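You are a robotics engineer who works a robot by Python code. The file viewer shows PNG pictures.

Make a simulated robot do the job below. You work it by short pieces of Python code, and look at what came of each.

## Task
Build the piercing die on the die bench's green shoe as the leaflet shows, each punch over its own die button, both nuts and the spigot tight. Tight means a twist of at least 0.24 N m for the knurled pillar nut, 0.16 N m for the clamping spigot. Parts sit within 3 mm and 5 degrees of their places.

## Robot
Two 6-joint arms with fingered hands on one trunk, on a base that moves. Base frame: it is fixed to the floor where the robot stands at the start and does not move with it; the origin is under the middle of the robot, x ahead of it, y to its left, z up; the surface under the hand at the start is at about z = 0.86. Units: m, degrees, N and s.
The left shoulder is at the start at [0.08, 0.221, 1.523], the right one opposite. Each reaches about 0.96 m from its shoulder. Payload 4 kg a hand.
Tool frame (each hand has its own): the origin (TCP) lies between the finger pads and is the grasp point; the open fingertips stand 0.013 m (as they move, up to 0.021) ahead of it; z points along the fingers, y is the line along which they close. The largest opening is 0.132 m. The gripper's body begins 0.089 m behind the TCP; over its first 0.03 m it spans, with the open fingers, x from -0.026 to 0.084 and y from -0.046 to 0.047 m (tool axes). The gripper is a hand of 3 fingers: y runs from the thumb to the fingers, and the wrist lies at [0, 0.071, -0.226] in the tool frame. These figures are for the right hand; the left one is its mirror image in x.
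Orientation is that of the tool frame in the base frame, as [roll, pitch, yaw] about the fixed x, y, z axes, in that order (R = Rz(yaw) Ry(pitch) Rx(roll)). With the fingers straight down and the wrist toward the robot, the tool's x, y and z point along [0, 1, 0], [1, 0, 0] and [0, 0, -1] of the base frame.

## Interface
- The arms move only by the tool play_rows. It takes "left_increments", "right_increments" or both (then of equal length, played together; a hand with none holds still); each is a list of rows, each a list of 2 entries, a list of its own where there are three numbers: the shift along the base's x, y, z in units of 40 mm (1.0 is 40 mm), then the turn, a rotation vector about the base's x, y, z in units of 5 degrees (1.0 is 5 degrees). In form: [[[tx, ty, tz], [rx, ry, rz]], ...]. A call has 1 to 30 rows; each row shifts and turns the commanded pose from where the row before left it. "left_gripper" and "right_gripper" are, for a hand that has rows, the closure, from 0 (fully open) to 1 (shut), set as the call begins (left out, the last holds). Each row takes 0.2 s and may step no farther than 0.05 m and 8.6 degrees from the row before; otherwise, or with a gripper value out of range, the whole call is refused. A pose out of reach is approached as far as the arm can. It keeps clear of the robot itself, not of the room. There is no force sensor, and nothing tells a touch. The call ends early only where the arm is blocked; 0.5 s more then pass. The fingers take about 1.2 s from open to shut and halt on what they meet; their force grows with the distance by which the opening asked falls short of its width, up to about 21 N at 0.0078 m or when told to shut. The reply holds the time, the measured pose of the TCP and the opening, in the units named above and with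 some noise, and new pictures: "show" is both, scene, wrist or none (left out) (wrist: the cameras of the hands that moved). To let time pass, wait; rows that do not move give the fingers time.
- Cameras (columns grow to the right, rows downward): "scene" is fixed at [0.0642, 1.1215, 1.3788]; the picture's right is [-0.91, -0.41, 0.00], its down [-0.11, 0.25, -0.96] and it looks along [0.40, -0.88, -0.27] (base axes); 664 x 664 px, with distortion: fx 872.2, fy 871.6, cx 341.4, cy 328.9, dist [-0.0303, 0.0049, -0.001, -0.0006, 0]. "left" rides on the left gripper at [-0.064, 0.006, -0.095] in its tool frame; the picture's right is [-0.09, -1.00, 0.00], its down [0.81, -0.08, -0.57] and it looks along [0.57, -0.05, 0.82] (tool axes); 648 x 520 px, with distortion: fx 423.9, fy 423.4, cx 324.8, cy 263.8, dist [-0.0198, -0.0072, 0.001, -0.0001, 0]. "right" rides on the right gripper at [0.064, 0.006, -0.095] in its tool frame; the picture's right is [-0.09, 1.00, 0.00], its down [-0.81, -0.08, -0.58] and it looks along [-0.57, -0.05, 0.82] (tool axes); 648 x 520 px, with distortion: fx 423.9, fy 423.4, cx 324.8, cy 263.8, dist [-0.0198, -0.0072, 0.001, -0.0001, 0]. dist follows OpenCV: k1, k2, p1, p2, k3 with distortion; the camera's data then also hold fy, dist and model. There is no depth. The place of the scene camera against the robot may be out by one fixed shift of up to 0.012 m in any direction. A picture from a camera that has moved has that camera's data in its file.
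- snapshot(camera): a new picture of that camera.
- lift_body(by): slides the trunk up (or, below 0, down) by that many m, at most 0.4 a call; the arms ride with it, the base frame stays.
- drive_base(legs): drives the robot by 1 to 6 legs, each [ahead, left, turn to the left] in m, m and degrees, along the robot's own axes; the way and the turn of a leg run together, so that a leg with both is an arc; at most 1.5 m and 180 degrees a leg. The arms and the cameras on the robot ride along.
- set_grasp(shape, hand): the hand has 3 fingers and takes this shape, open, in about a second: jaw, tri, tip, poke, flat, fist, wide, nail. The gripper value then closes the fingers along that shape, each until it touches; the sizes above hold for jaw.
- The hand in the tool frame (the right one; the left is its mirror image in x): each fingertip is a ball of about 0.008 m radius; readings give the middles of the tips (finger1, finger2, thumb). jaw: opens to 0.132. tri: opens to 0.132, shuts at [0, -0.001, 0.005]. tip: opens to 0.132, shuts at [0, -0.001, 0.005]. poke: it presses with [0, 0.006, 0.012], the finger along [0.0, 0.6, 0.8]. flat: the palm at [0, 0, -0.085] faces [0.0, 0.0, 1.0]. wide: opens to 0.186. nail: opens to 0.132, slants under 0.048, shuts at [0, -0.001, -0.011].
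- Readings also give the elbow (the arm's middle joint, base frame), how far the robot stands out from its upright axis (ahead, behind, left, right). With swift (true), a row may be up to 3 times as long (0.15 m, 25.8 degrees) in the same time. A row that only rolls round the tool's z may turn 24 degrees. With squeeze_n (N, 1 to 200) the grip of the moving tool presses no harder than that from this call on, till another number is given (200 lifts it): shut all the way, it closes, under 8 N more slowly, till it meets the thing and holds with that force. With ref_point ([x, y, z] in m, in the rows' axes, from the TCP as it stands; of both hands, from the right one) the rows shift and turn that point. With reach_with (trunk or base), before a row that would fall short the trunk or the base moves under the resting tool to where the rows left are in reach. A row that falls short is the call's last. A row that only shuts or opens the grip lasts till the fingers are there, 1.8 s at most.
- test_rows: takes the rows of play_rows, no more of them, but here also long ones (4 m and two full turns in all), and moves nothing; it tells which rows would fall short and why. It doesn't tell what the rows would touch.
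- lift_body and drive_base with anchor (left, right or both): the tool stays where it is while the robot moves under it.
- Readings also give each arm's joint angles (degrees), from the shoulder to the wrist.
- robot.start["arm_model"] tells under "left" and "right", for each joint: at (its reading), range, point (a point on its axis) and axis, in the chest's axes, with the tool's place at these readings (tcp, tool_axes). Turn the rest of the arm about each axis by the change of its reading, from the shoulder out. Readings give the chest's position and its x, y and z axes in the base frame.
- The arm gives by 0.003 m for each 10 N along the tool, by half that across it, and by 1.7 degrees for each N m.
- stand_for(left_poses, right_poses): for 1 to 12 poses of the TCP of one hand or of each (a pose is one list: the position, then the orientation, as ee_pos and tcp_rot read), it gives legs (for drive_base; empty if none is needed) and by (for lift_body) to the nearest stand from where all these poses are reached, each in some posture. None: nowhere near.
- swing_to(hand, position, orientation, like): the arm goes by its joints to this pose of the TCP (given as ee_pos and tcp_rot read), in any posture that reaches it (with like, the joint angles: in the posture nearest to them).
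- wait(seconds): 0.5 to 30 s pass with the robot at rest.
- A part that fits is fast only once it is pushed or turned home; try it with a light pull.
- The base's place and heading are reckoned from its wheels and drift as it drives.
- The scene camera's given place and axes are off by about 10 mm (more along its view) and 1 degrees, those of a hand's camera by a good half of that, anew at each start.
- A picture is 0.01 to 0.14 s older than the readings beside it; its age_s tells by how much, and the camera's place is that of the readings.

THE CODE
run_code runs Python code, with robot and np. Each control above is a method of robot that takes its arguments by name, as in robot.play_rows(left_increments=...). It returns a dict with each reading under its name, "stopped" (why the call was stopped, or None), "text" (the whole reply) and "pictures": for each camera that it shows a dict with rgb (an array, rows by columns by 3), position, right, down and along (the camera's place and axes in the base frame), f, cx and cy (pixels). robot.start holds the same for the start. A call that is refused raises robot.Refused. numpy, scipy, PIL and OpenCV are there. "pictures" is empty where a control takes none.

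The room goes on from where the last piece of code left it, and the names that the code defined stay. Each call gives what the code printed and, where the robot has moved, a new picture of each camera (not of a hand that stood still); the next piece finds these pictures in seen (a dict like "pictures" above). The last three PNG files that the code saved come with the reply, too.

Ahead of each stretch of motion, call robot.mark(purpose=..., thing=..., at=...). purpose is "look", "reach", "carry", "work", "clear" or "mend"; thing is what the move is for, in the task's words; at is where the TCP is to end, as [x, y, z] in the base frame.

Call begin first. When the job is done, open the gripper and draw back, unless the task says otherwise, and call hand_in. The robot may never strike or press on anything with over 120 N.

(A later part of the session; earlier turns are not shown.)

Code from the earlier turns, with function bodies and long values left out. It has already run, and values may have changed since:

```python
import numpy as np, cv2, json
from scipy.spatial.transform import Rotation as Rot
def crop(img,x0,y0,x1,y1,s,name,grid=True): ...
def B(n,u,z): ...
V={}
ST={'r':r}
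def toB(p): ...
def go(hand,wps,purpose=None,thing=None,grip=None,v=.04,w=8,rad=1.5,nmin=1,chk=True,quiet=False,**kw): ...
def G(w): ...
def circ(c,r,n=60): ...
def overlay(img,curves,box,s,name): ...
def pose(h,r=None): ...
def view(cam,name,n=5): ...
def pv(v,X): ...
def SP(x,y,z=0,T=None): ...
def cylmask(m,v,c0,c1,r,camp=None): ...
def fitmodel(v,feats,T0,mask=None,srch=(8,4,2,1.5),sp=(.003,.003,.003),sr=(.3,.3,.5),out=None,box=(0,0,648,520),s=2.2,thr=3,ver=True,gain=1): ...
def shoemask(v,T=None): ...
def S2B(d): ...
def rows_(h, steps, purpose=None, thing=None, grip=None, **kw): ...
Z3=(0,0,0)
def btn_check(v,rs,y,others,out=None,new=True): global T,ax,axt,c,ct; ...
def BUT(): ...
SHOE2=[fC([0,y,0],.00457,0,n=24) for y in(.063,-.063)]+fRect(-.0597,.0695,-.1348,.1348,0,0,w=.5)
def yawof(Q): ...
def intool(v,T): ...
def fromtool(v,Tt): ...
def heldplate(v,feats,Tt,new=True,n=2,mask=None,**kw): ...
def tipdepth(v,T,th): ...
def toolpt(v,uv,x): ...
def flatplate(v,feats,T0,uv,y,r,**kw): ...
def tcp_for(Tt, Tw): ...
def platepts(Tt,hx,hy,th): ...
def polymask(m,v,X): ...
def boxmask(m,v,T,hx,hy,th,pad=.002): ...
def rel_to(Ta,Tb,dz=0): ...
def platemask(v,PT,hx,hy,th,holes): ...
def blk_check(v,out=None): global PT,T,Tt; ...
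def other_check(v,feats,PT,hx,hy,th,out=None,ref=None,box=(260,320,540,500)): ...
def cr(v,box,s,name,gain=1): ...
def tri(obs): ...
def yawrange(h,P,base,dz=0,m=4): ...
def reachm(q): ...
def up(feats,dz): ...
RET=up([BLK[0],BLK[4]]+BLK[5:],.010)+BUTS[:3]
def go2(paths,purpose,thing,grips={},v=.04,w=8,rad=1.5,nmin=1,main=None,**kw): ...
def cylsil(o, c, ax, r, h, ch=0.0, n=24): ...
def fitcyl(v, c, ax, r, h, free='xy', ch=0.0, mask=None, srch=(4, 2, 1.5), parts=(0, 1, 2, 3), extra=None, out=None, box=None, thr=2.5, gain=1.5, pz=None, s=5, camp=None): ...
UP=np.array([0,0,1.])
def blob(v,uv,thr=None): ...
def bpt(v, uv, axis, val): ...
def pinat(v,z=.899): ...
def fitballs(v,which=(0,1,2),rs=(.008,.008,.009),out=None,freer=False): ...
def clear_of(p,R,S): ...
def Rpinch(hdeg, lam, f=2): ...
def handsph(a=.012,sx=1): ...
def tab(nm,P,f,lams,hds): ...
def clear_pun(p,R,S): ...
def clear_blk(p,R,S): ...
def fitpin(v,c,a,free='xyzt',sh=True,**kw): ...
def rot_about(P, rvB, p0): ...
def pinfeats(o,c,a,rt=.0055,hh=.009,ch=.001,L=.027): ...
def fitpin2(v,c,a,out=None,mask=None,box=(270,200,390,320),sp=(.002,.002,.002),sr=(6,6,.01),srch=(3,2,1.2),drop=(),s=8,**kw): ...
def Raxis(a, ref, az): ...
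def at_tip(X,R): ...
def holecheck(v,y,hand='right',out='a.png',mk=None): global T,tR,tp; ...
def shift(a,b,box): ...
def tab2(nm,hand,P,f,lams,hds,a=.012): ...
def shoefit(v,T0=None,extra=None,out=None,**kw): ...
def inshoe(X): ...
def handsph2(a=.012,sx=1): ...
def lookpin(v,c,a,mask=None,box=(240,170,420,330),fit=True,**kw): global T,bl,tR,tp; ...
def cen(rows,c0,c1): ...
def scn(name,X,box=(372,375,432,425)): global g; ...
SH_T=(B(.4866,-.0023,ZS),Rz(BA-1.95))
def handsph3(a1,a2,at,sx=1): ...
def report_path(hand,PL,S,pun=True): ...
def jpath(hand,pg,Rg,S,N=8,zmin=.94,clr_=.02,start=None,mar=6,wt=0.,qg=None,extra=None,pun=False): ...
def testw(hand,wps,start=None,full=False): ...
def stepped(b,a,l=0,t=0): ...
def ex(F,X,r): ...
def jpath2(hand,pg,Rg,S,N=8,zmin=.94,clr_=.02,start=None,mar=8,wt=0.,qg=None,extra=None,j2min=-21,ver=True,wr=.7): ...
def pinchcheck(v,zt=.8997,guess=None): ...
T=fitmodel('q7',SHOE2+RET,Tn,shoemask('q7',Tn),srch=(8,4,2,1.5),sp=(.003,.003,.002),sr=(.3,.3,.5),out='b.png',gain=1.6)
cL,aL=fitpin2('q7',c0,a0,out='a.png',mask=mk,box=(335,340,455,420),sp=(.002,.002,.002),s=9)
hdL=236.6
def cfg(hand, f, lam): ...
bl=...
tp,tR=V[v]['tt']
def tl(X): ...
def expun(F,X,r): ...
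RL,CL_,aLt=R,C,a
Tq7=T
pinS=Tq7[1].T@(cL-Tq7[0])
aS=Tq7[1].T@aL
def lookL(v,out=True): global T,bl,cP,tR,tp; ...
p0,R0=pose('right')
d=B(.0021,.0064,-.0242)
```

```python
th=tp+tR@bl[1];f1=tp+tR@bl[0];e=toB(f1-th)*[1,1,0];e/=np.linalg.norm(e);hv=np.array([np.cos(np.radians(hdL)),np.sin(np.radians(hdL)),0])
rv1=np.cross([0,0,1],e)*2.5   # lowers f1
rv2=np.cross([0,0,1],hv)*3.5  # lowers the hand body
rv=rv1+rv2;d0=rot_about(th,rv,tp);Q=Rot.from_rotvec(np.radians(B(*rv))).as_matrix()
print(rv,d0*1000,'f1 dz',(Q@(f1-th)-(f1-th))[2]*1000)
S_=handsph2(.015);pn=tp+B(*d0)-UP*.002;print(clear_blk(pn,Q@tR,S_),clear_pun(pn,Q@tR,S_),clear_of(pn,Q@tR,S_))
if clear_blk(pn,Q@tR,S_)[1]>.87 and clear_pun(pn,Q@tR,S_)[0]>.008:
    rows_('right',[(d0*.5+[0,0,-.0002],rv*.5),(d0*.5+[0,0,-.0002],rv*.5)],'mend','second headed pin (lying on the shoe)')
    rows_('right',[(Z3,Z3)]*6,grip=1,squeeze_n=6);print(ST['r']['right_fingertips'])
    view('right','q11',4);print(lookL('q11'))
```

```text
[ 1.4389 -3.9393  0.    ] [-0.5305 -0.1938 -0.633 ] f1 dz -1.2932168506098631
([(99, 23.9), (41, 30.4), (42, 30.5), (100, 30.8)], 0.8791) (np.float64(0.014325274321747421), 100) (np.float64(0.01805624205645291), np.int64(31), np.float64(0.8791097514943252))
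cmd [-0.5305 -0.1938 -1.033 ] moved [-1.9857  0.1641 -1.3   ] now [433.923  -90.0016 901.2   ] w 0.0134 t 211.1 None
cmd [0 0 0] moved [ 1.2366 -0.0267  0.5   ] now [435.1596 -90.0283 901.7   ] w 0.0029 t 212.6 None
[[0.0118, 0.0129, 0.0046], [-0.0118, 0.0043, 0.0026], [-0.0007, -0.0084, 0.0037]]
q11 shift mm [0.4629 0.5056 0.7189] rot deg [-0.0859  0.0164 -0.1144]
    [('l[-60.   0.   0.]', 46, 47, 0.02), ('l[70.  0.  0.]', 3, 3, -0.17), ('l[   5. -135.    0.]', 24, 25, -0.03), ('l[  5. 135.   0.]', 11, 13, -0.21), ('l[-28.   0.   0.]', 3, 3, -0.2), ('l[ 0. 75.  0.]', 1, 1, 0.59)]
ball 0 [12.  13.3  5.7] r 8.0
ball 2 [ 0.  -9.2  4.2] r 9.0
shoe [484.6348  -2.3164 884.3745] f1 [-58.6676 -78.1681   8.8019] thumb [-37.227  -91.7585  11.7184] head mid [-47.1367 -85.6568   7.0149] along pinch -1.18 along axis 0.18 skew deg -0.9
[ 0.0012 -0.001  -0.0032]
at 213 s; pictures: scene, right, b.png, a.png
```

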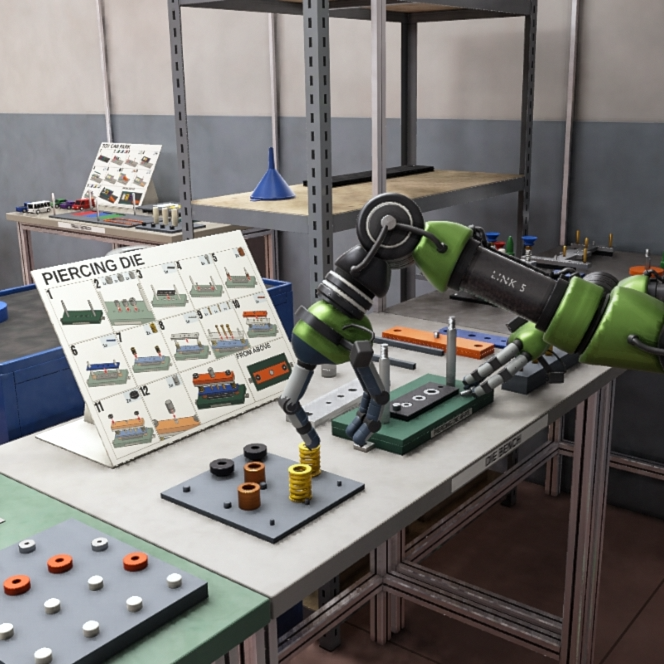

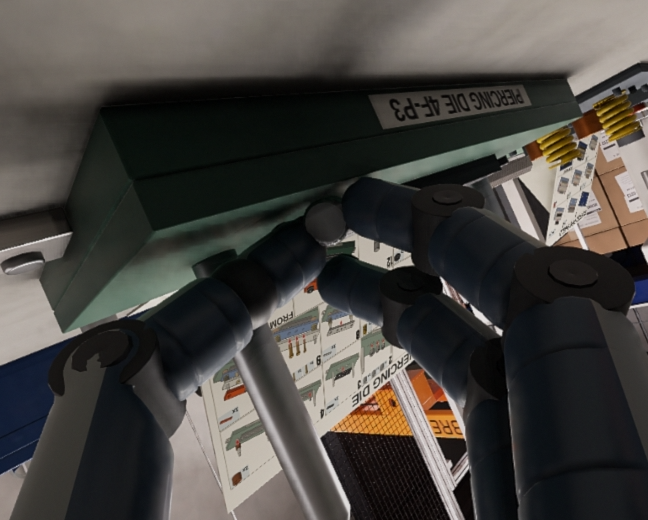

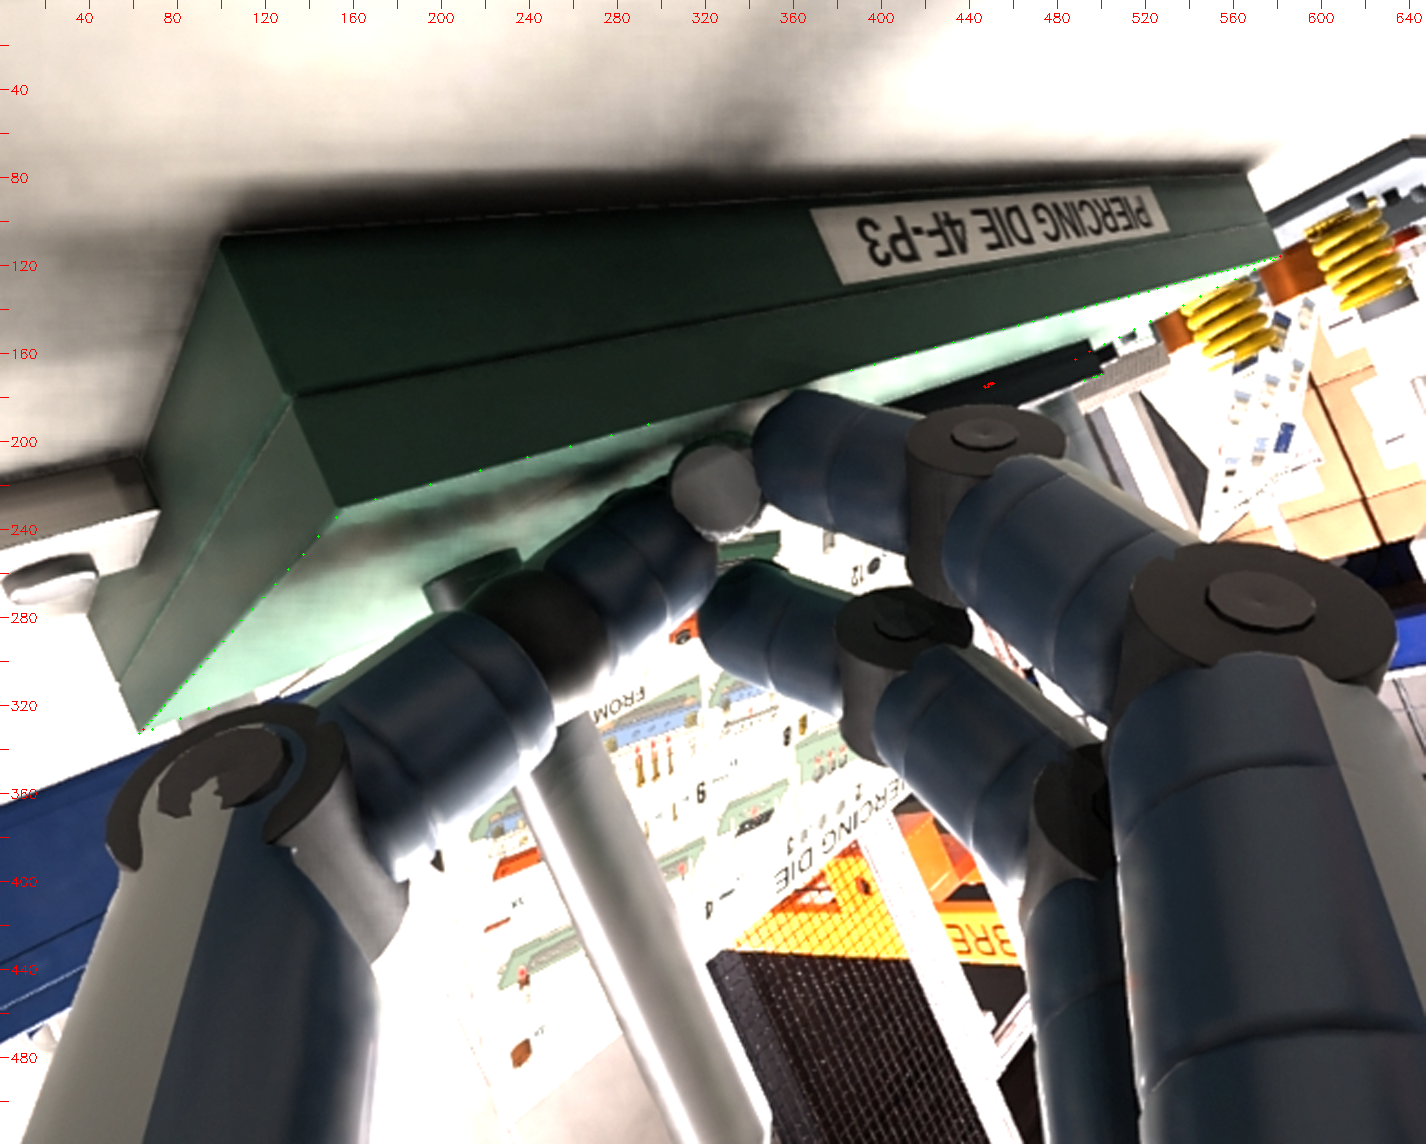

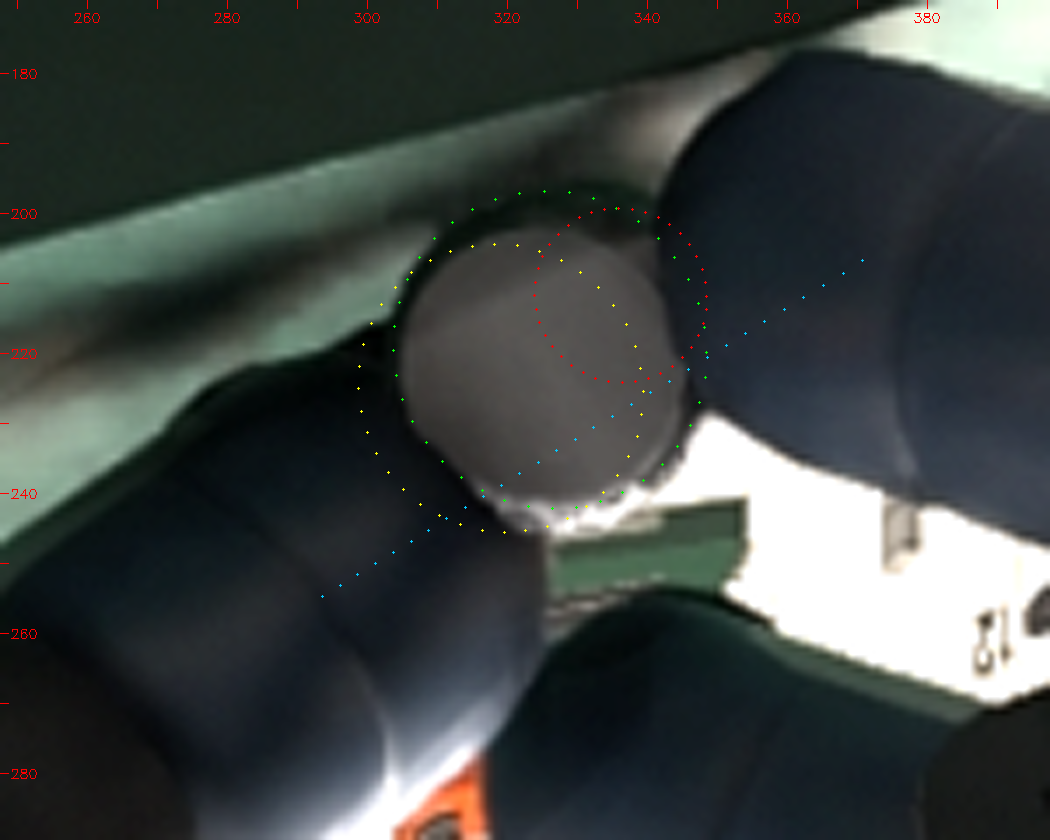

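```python
eB=toB(T[1]@np.array([-.845,.535,0]))
rows_('right',[((0,0,.0018),Z3),(eB*.002+[0,0,.001],Z3),(eB*.004,Z3),(eB*.003,Z3)],'mend','second headed pin (lying on the shoe)')
view('right','q12',4);pinS0=pinS.copy();pinS=pinS0+np.array([-.845,.535,0])*.0105;print(lookL('q12'))
```

```text
cmd [-7.4083  5.1125  2.8106] moved [-8.0001  5.8736 -2.3   ] now [427.1595 -84.1547 899.4   ] w 0.0035 t 214.1 None
q12 shift mm [ 0.7812 -0.2732 -0.7923] rot deg [ 0.0031  0.0196 -0.086 ]
    [('l[-60.   0.   0.]', 43, 43, 0.03), ('l[70.  0.  0.]', 3, 3, -0.06), ('l[   5. -135.    0.]', 24, 25, -0.02), ('l[  5. 135.   0.]', 10, 13, -0.47), ('l[-28.   0.   0.]', 2, 2, -0.2), ('l[ 0. 75.  0.]', 1, 1, 0.52)]
ball 0 [12.  13.2  6.4] r 8.0
ball 2 [ 0.  -9.1  4.3] r 9.0
shoe [485.4029  -2.6212 883.581 ] f1 [-65.983  -73.0972   7.6302] thumb [-44.9234 -87.0242  10.971 ] head mid [-56.0092 -80.0393   7.0149] along pinch 0.27 along axis 0.29 skew deg -2.0
[-0.0002 -0.0002 -0.0022]
at 214 s; pictures: scene, right, b.png, a.png
```

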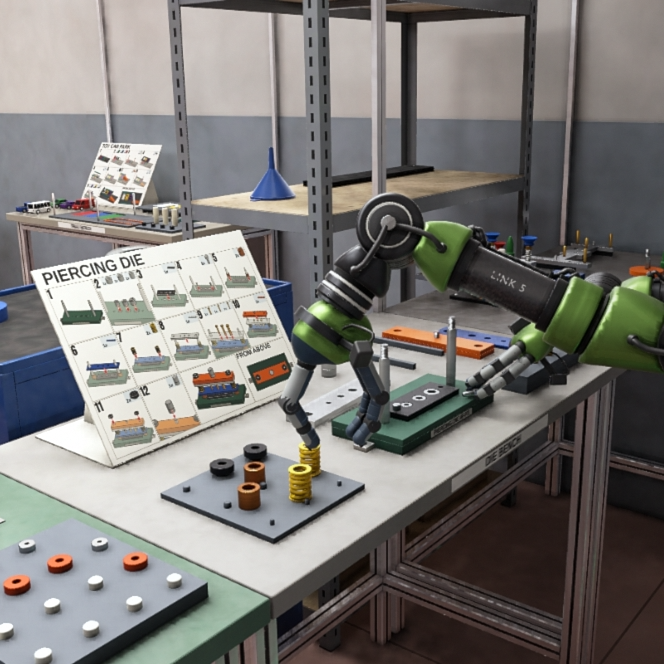

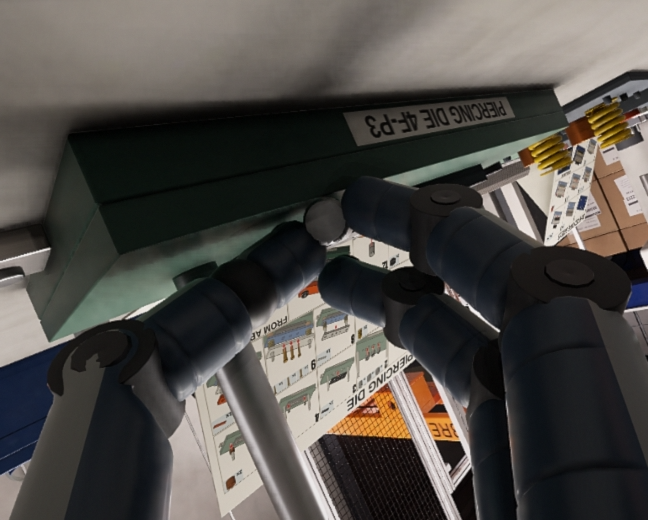

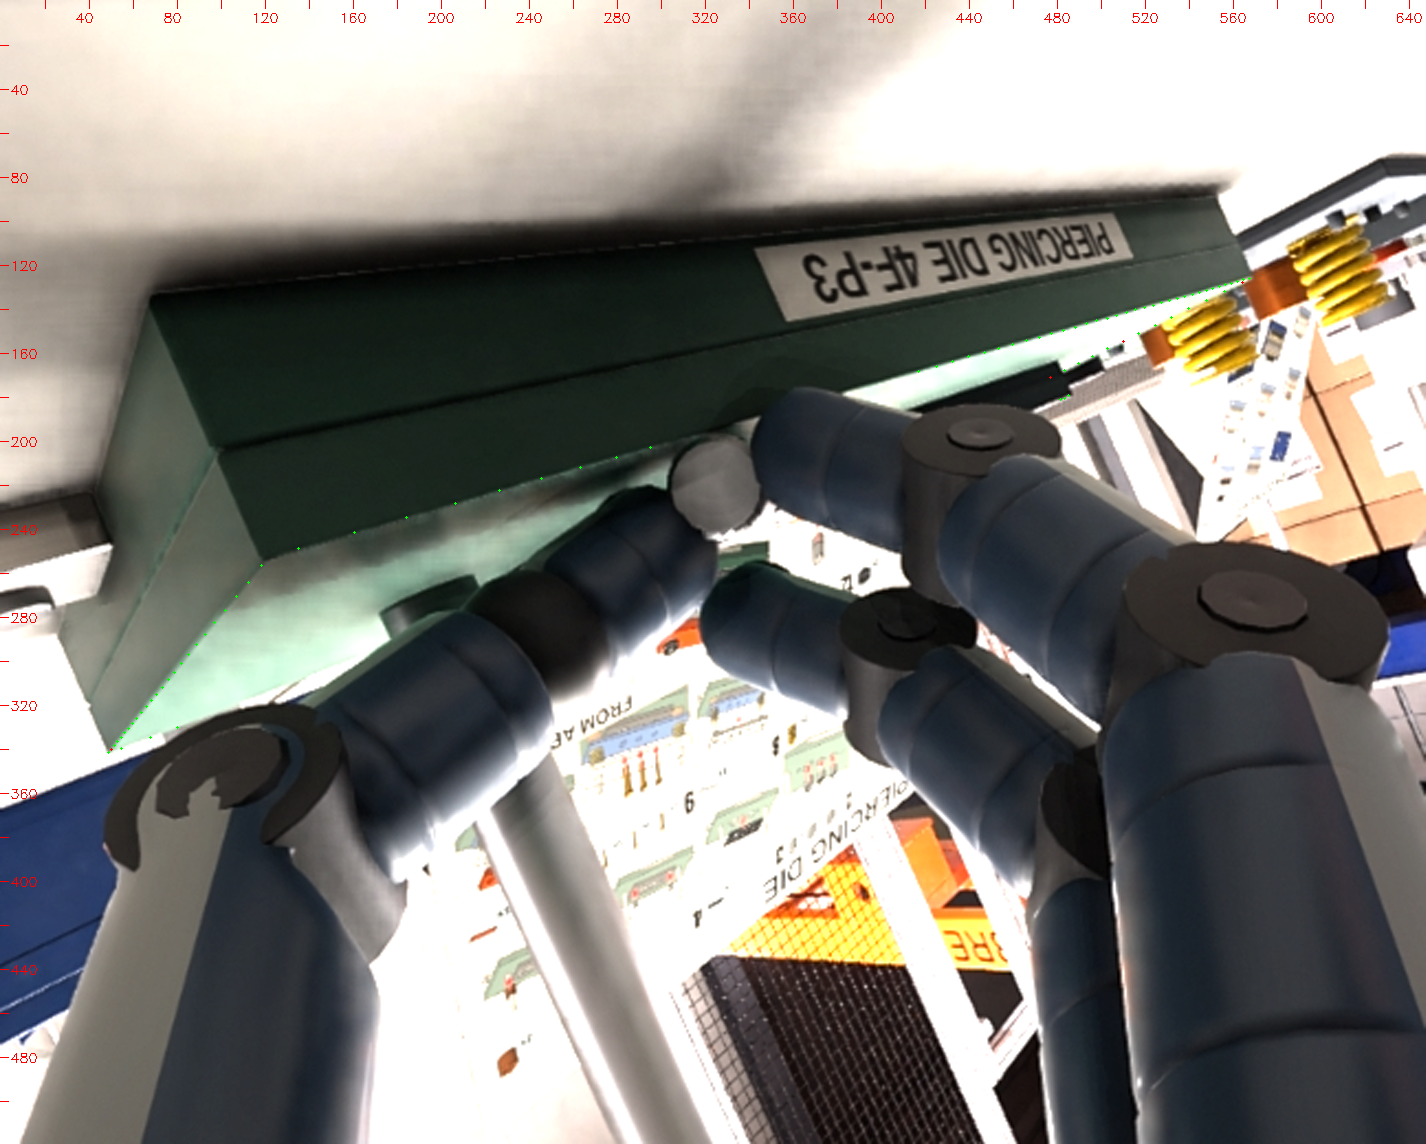

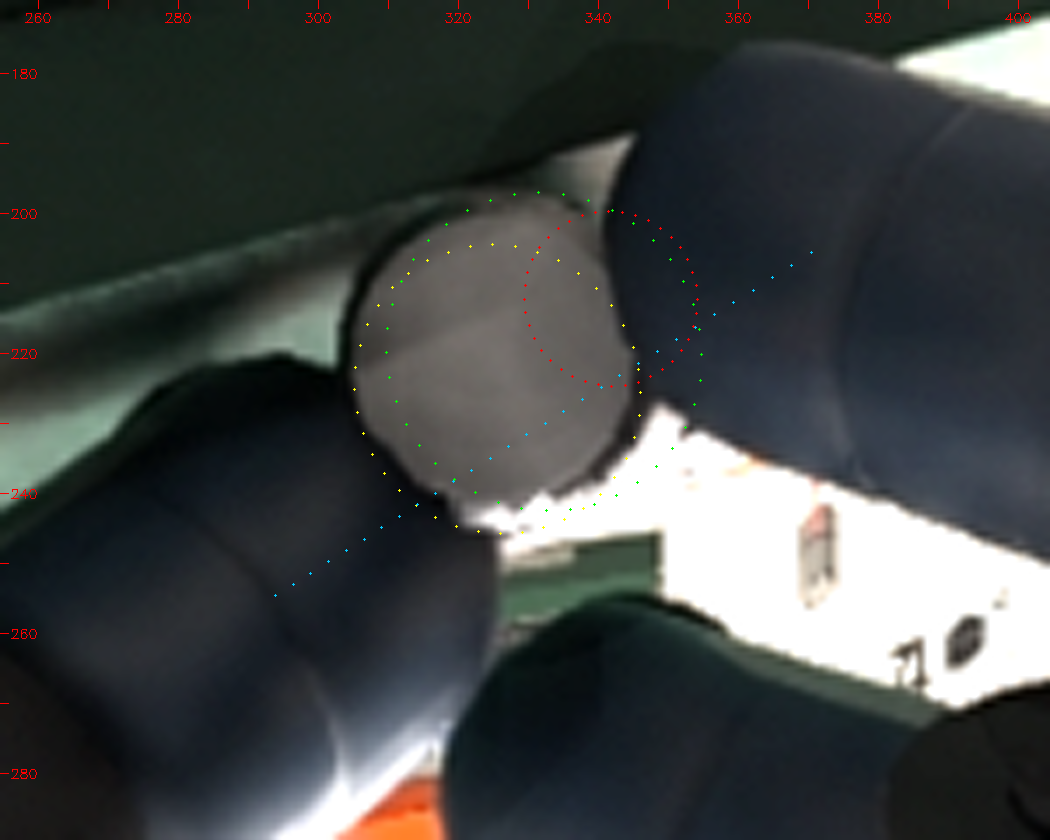

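```python
th=tp+tR@bl[1];f1=tp+tR@bl[0];e=toB(f1-th)*[1,1,0];e/=np.linalg.norm(e)
rv=np.cross([0,0,1],e)*4;d0=rot_about(th,rv,tp)
rows_('right',[(Z3,Z3),(d0*.5+[0,0,-.0004],rv*.5),(d0*.5+[0,0,-.0004],rv*.5),(Z3,Z3)],'mend','second headed pin (lying on the shoe)',grip=G(.0115))
view('right','q13',4);print(lookL('q13'))
```

```text
cmd [-0.2774  0.2002 -1.3998] moved [-0.328   0.5408 -0.3   ] now [426.8316 -83.614  899.1   ] w 0.0112 t 216.0 None
q13 shift mm [-1.4472 -0.476   1.5127] rot deg [-0.0161 -0.1323  0.0895]
    [('l[-60.   0.   0.]', 38, 39, -0.02), ('l[70.  0.  0.]', 2, 5, -0.54), ('l[   5. -135.    0.]', 24, 25, -0.02), ('l[  5. 135.   0.]', 8, 12, -0.43)]
ball 0 [12.  15.   5.8] r 8.0
ball 2 [  0.  -12.3   4.4] r 9.0
shoe [483.9411  -3.0358 885.0977] f1 [-67.9978 -71.3071   6.605 ] thumb [-43.4943 -87.9499   9.9891] head mid [-56.0092 -80.0393   7.0149] along pinch -0.37 along axis 0.51 skew deg -2.7
[ 0.0001 -0.0007 -0.0012]
at 216 s; pictures: scene, right, b.png, a.png
```

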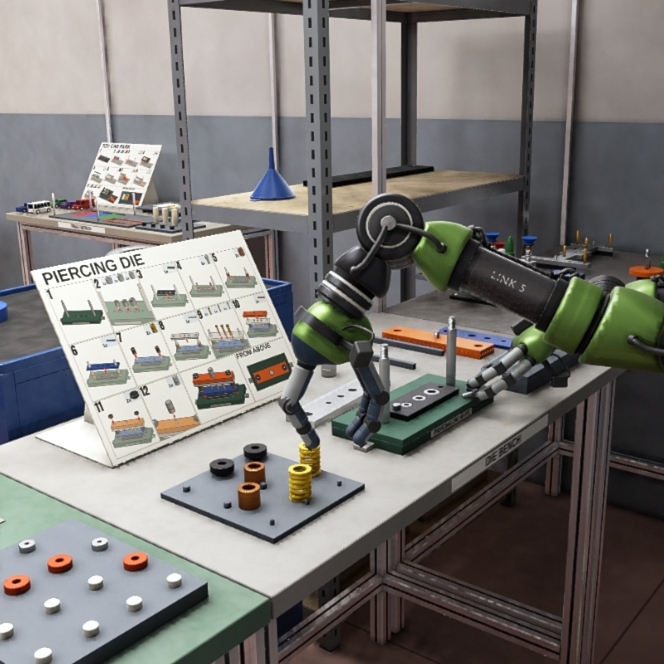

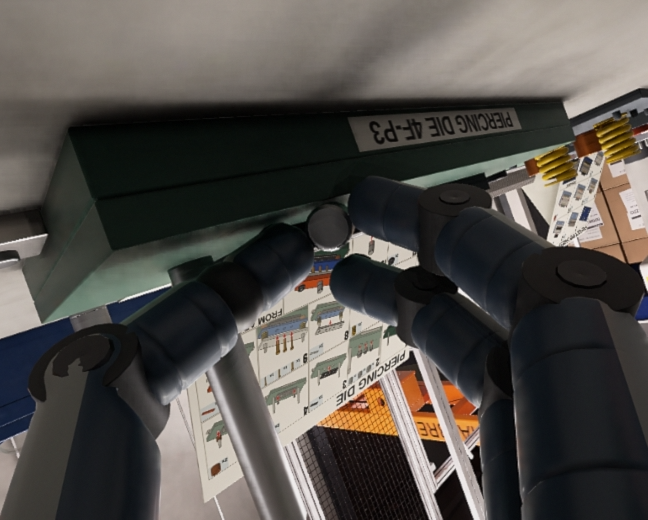

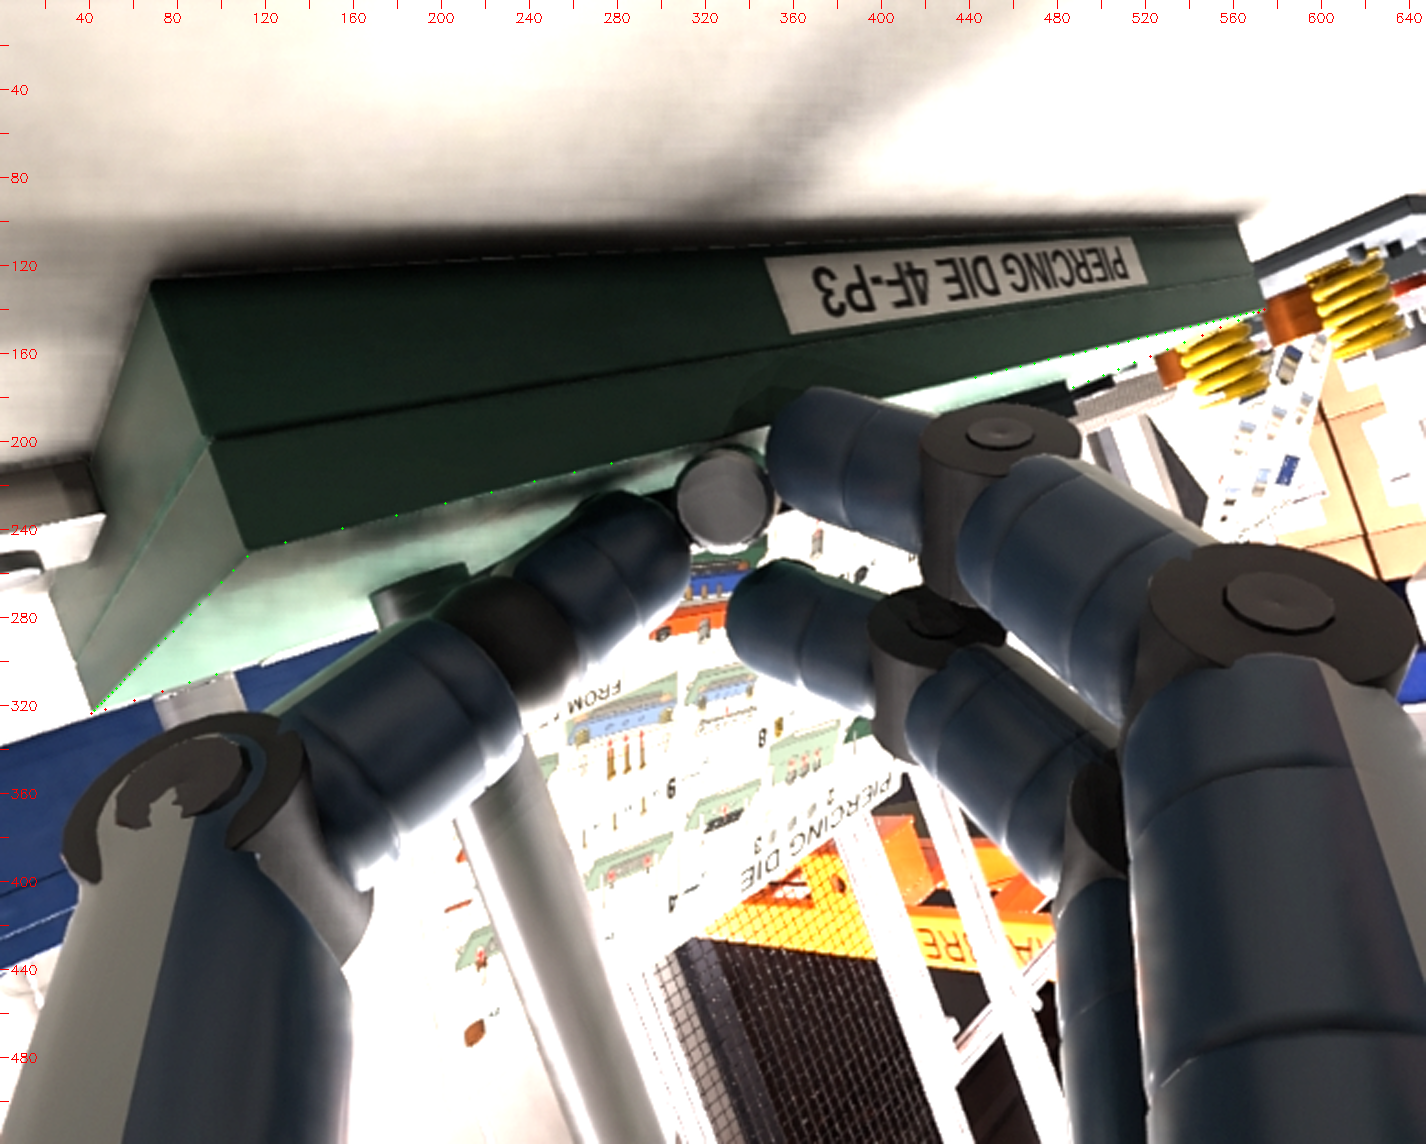

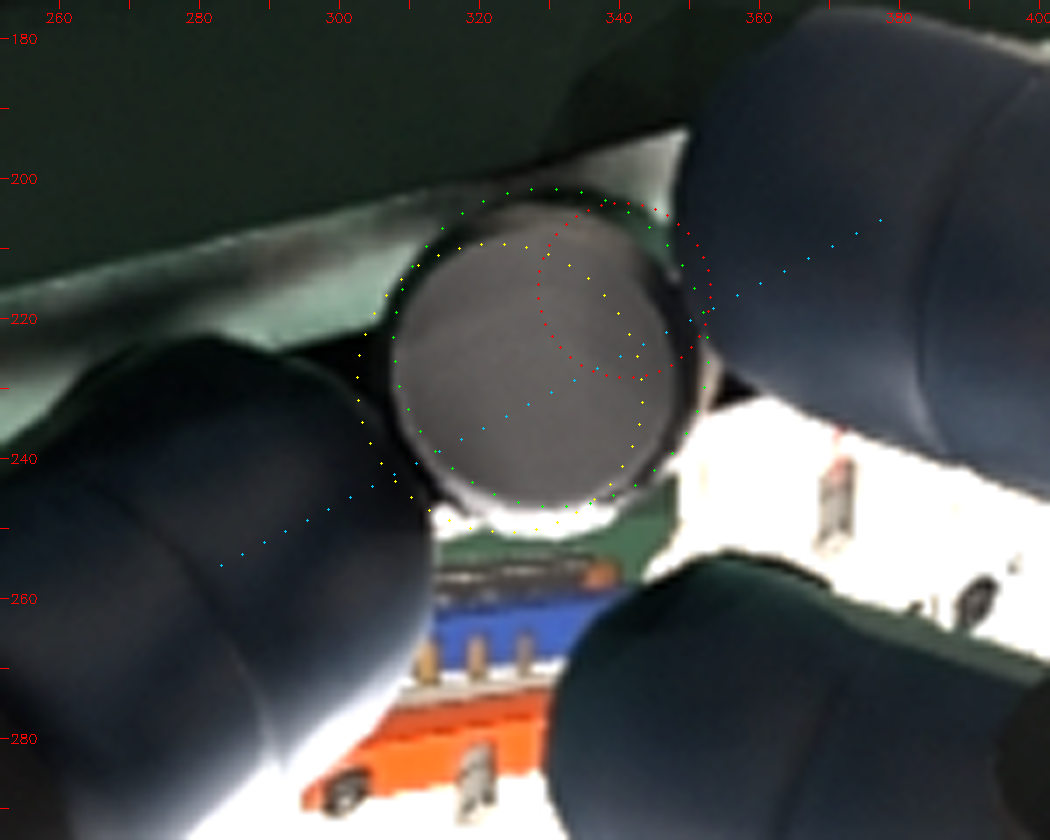

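```python
th=tp+tR@bl[1];f1=tp+tR@bl[0];e=toB(f1-th)*[1,1,0];e/=np.linalg.norm(e)
rv1=np.cross([0,0,1],e)*2.5;rv2=np.array([0,0,-3.5]);rv=rv1+rv2;d0=rot_about(th,rv1,tp)+rot_about((th+f1)/2,rv2,tp)
rows_('right',[(d0*.5+[0,0,-.0004],rv*.5),(d0*.5+[0,0,-.0004],rv*.5),(Z3,Z3)],'mend','second headed pin (lying on the shoe)')
rows_('right',[(Z3,Z3)]*5,grip=1,squeeze_n=6);print(ST['r']['right_fingertips'])
view('right','q14',6);print(lookL('q14'));cr('q14',(280,180,380,280),10,'c.png',2.2)
```

```text
cmd [-0.3781  0.0474 -1.3158] moved [-0.3058  0.4433 -0.1   ] now [426.5258 -83.1707 899.    ] w 0.0106 t 216.9 None
cmd [0 0 0] moved [-0.4122  0.0089  0.1   ] now [426.1136 -83.1618 899.1   ] w 0.0034 t 218.5 None
[[0.0113, 0.0137, 0.0053], [-0.0123, 0.0027, 0.0028], [0.0004, -0.0094, 0.0026]]
q14 shift mm [ 0.171  -1.1538 -1.1391] rot deg [ 0.0657  0.1665 -0.0296]
    [('l[-60.   0.   0.]', 40, 42, 0.0), ('l[70.  0.  0.]', 8, 8, 0.06), ('l[   5. -135.    0.]', 23, 25, -0.04), ('l[  5. 135.   0.]', 8, 13, -0.38), ('l[-28.   0.   0.]', 2, 2, -0.01), ('l[ 0. 75.  0.]', 1, 1, 0.06)]
ball 0 [12.  13.4  6.3] r 8.0
ball 2 [  0.  -10.1   3.2] r 9.0
shoe [484.0662  -4.197  883.9602] f1 [-64.7567 -71.0259   3.9483] thumb [-44.8406 -87.4726  10.466 ] head mid [-56.0092 -80.0393   7.0149] along pinch -0.04 along axis 1.37 skew deg -7.8
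[-0.0009 -0.0011 -0.0001]
at 219 s; pictures: scene, right, b.png, a.png, c.png
```

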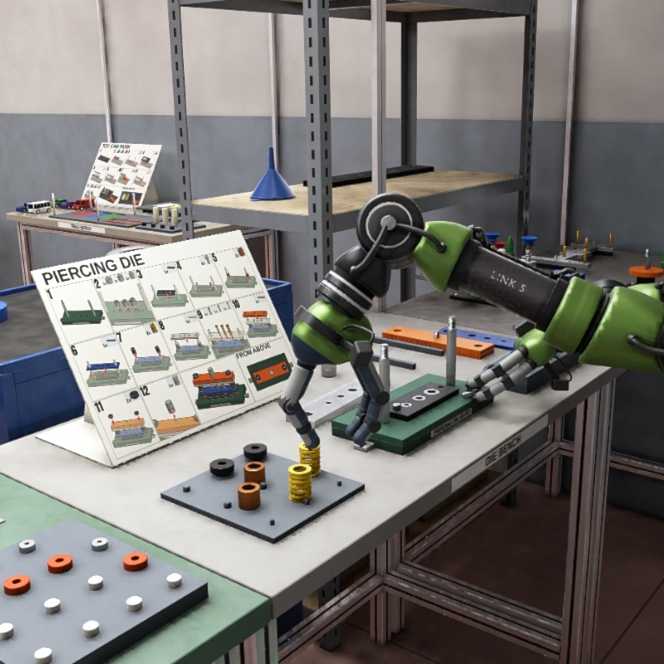

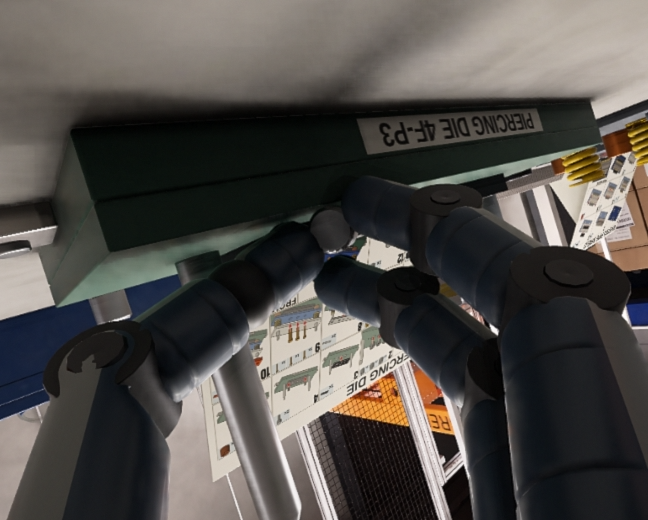

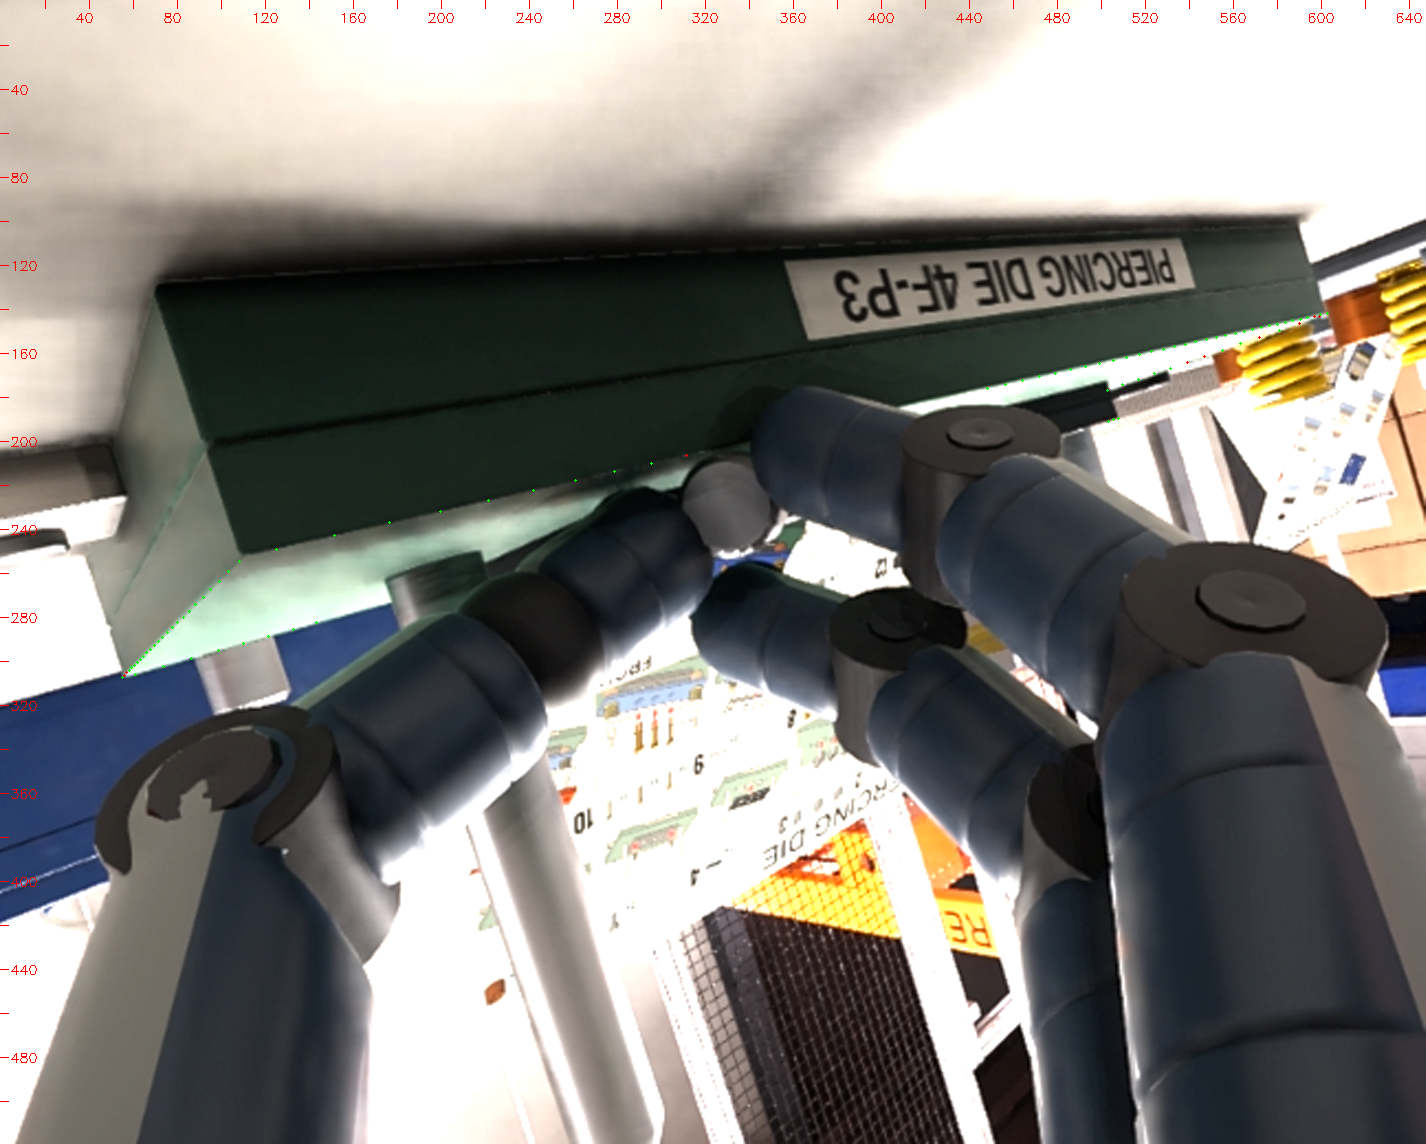

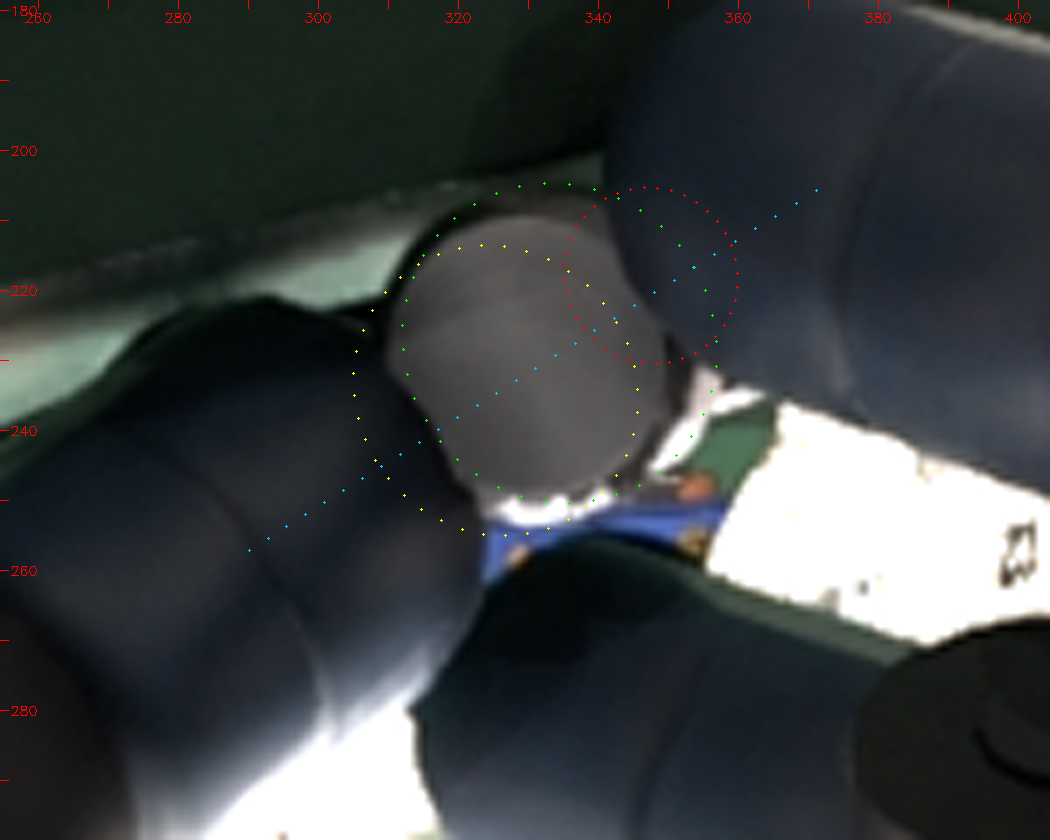

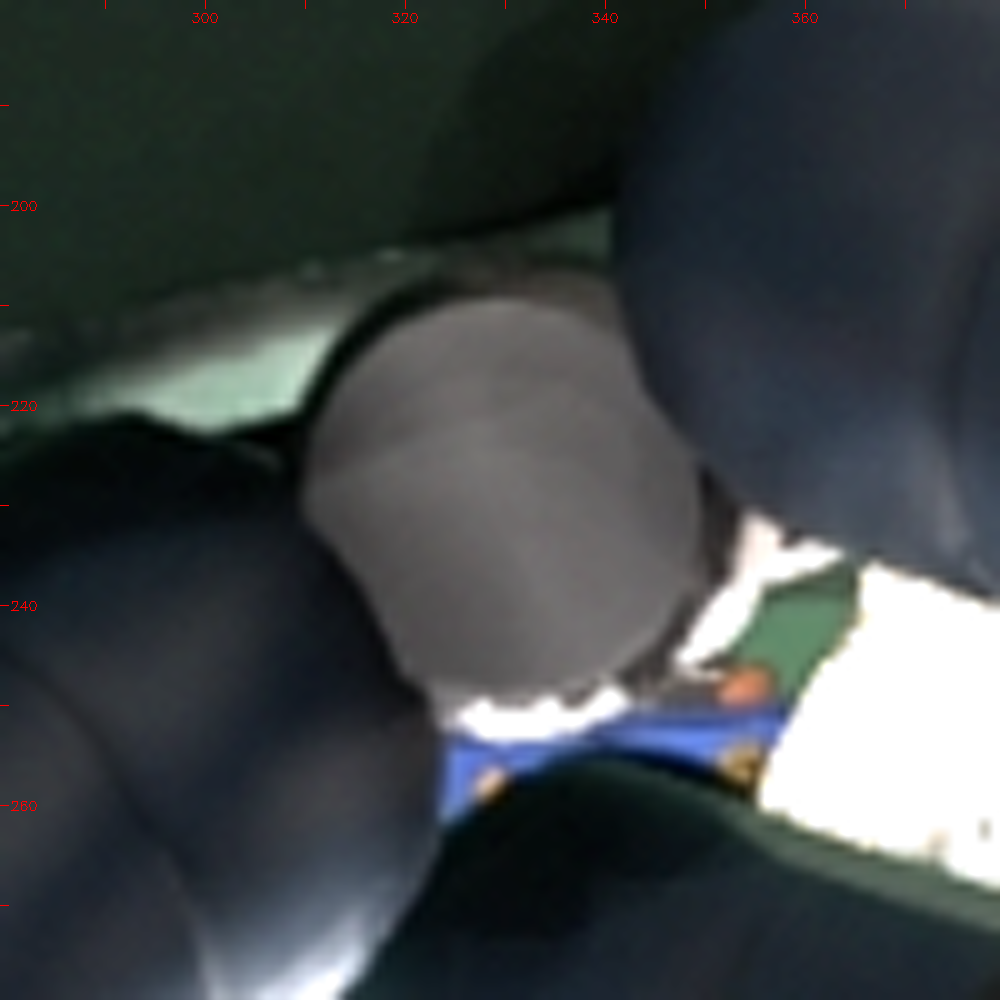

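```python
view('scene','S40',16)
hd2=np.radians(230.5+1.95);aS2=np.array([np.cos(hd2)*.989,np.sin(hd2)*.989,.15]);midS=pinS-aS*.0047
Ts=SH_T
def sp_(x): return Ts[0]+Ts[1]@x
f1s,ths=[T[1].T@(tp+tR@b-T[0]) for b in bl]
cur=[(pv('S40',np.array([sp_(midS+aS2*.0047-aS2*s) for s in(0,.009,.027)])),(255,0,0)),(pv('S40',circ(SP(0,-.063,.01),.0046,16)),(0,255,0)),(pv('S40',circ(SP(0,-.036,.01),.007,16)),(0,255,0)),(pv('S40',np.array([SP(-.028,-.075,.01),SP(-.028,-.075,0),SP(-.06,-.135,0)])),(0,255,0)),(pv('S40',np.array([sp_(f1s),sp_(ths)])),(0,200,255))]
overlay(np.clip(V['S40']['rgb']*1.7,0,255).astype(np.uint8),cur,(430,365,500,415),16,'a.png')
im=np.hstack([V[v]['rgb'][190:270,285:375] for v in('q11','q12','q13','q14')]);crop(np.clip(im*2.6,0,255).astype(np.uint8),0,0,360,80,4.4,'b.png')
```

```text
at 219 s; pictures: a.png, b.png
```

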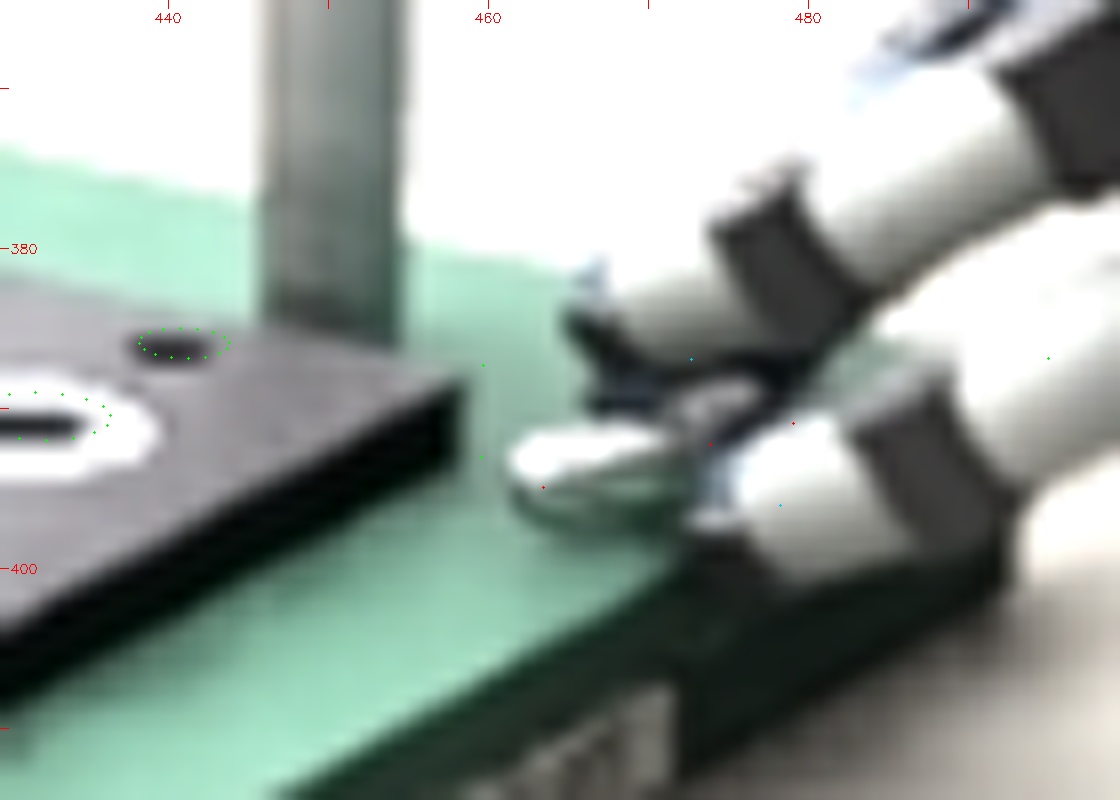

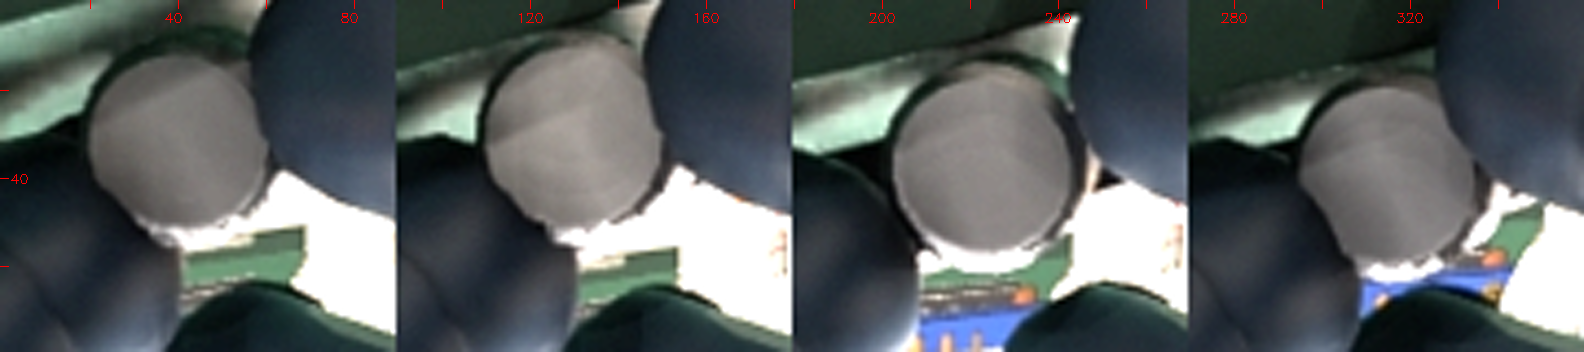

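```python
rows_('right',[((0,0,.003),Z3),((0,0,.005),Z3),((0,0,.005),Z3),((0,0,.003),Z3)],'mend','second headed pin')
view('right','q15',8);cr('q15',(280,180,380,280),10,'c.png',2.2);bl=fitballs('q15',(0,1,2));view('scene','S41',16);cr('S41',(430,360,500,410),16,'a.png',1.7)
```

```text
cmd [ 0.  0. 16.] moved [ 0.6383  0.3501 14.    ] now [426.7519 -82.8117 913.1   ] w 0.0026 t 219.9 None
ball 0 [12.  12.8  6.8] r 8.0
ball 1 [-12.    5.3   5.9] r 8.0
ball 2 [  0.  -11.    5.6] r 9.0
at 220 s; pictures: scene, right, c.png, a.png
```

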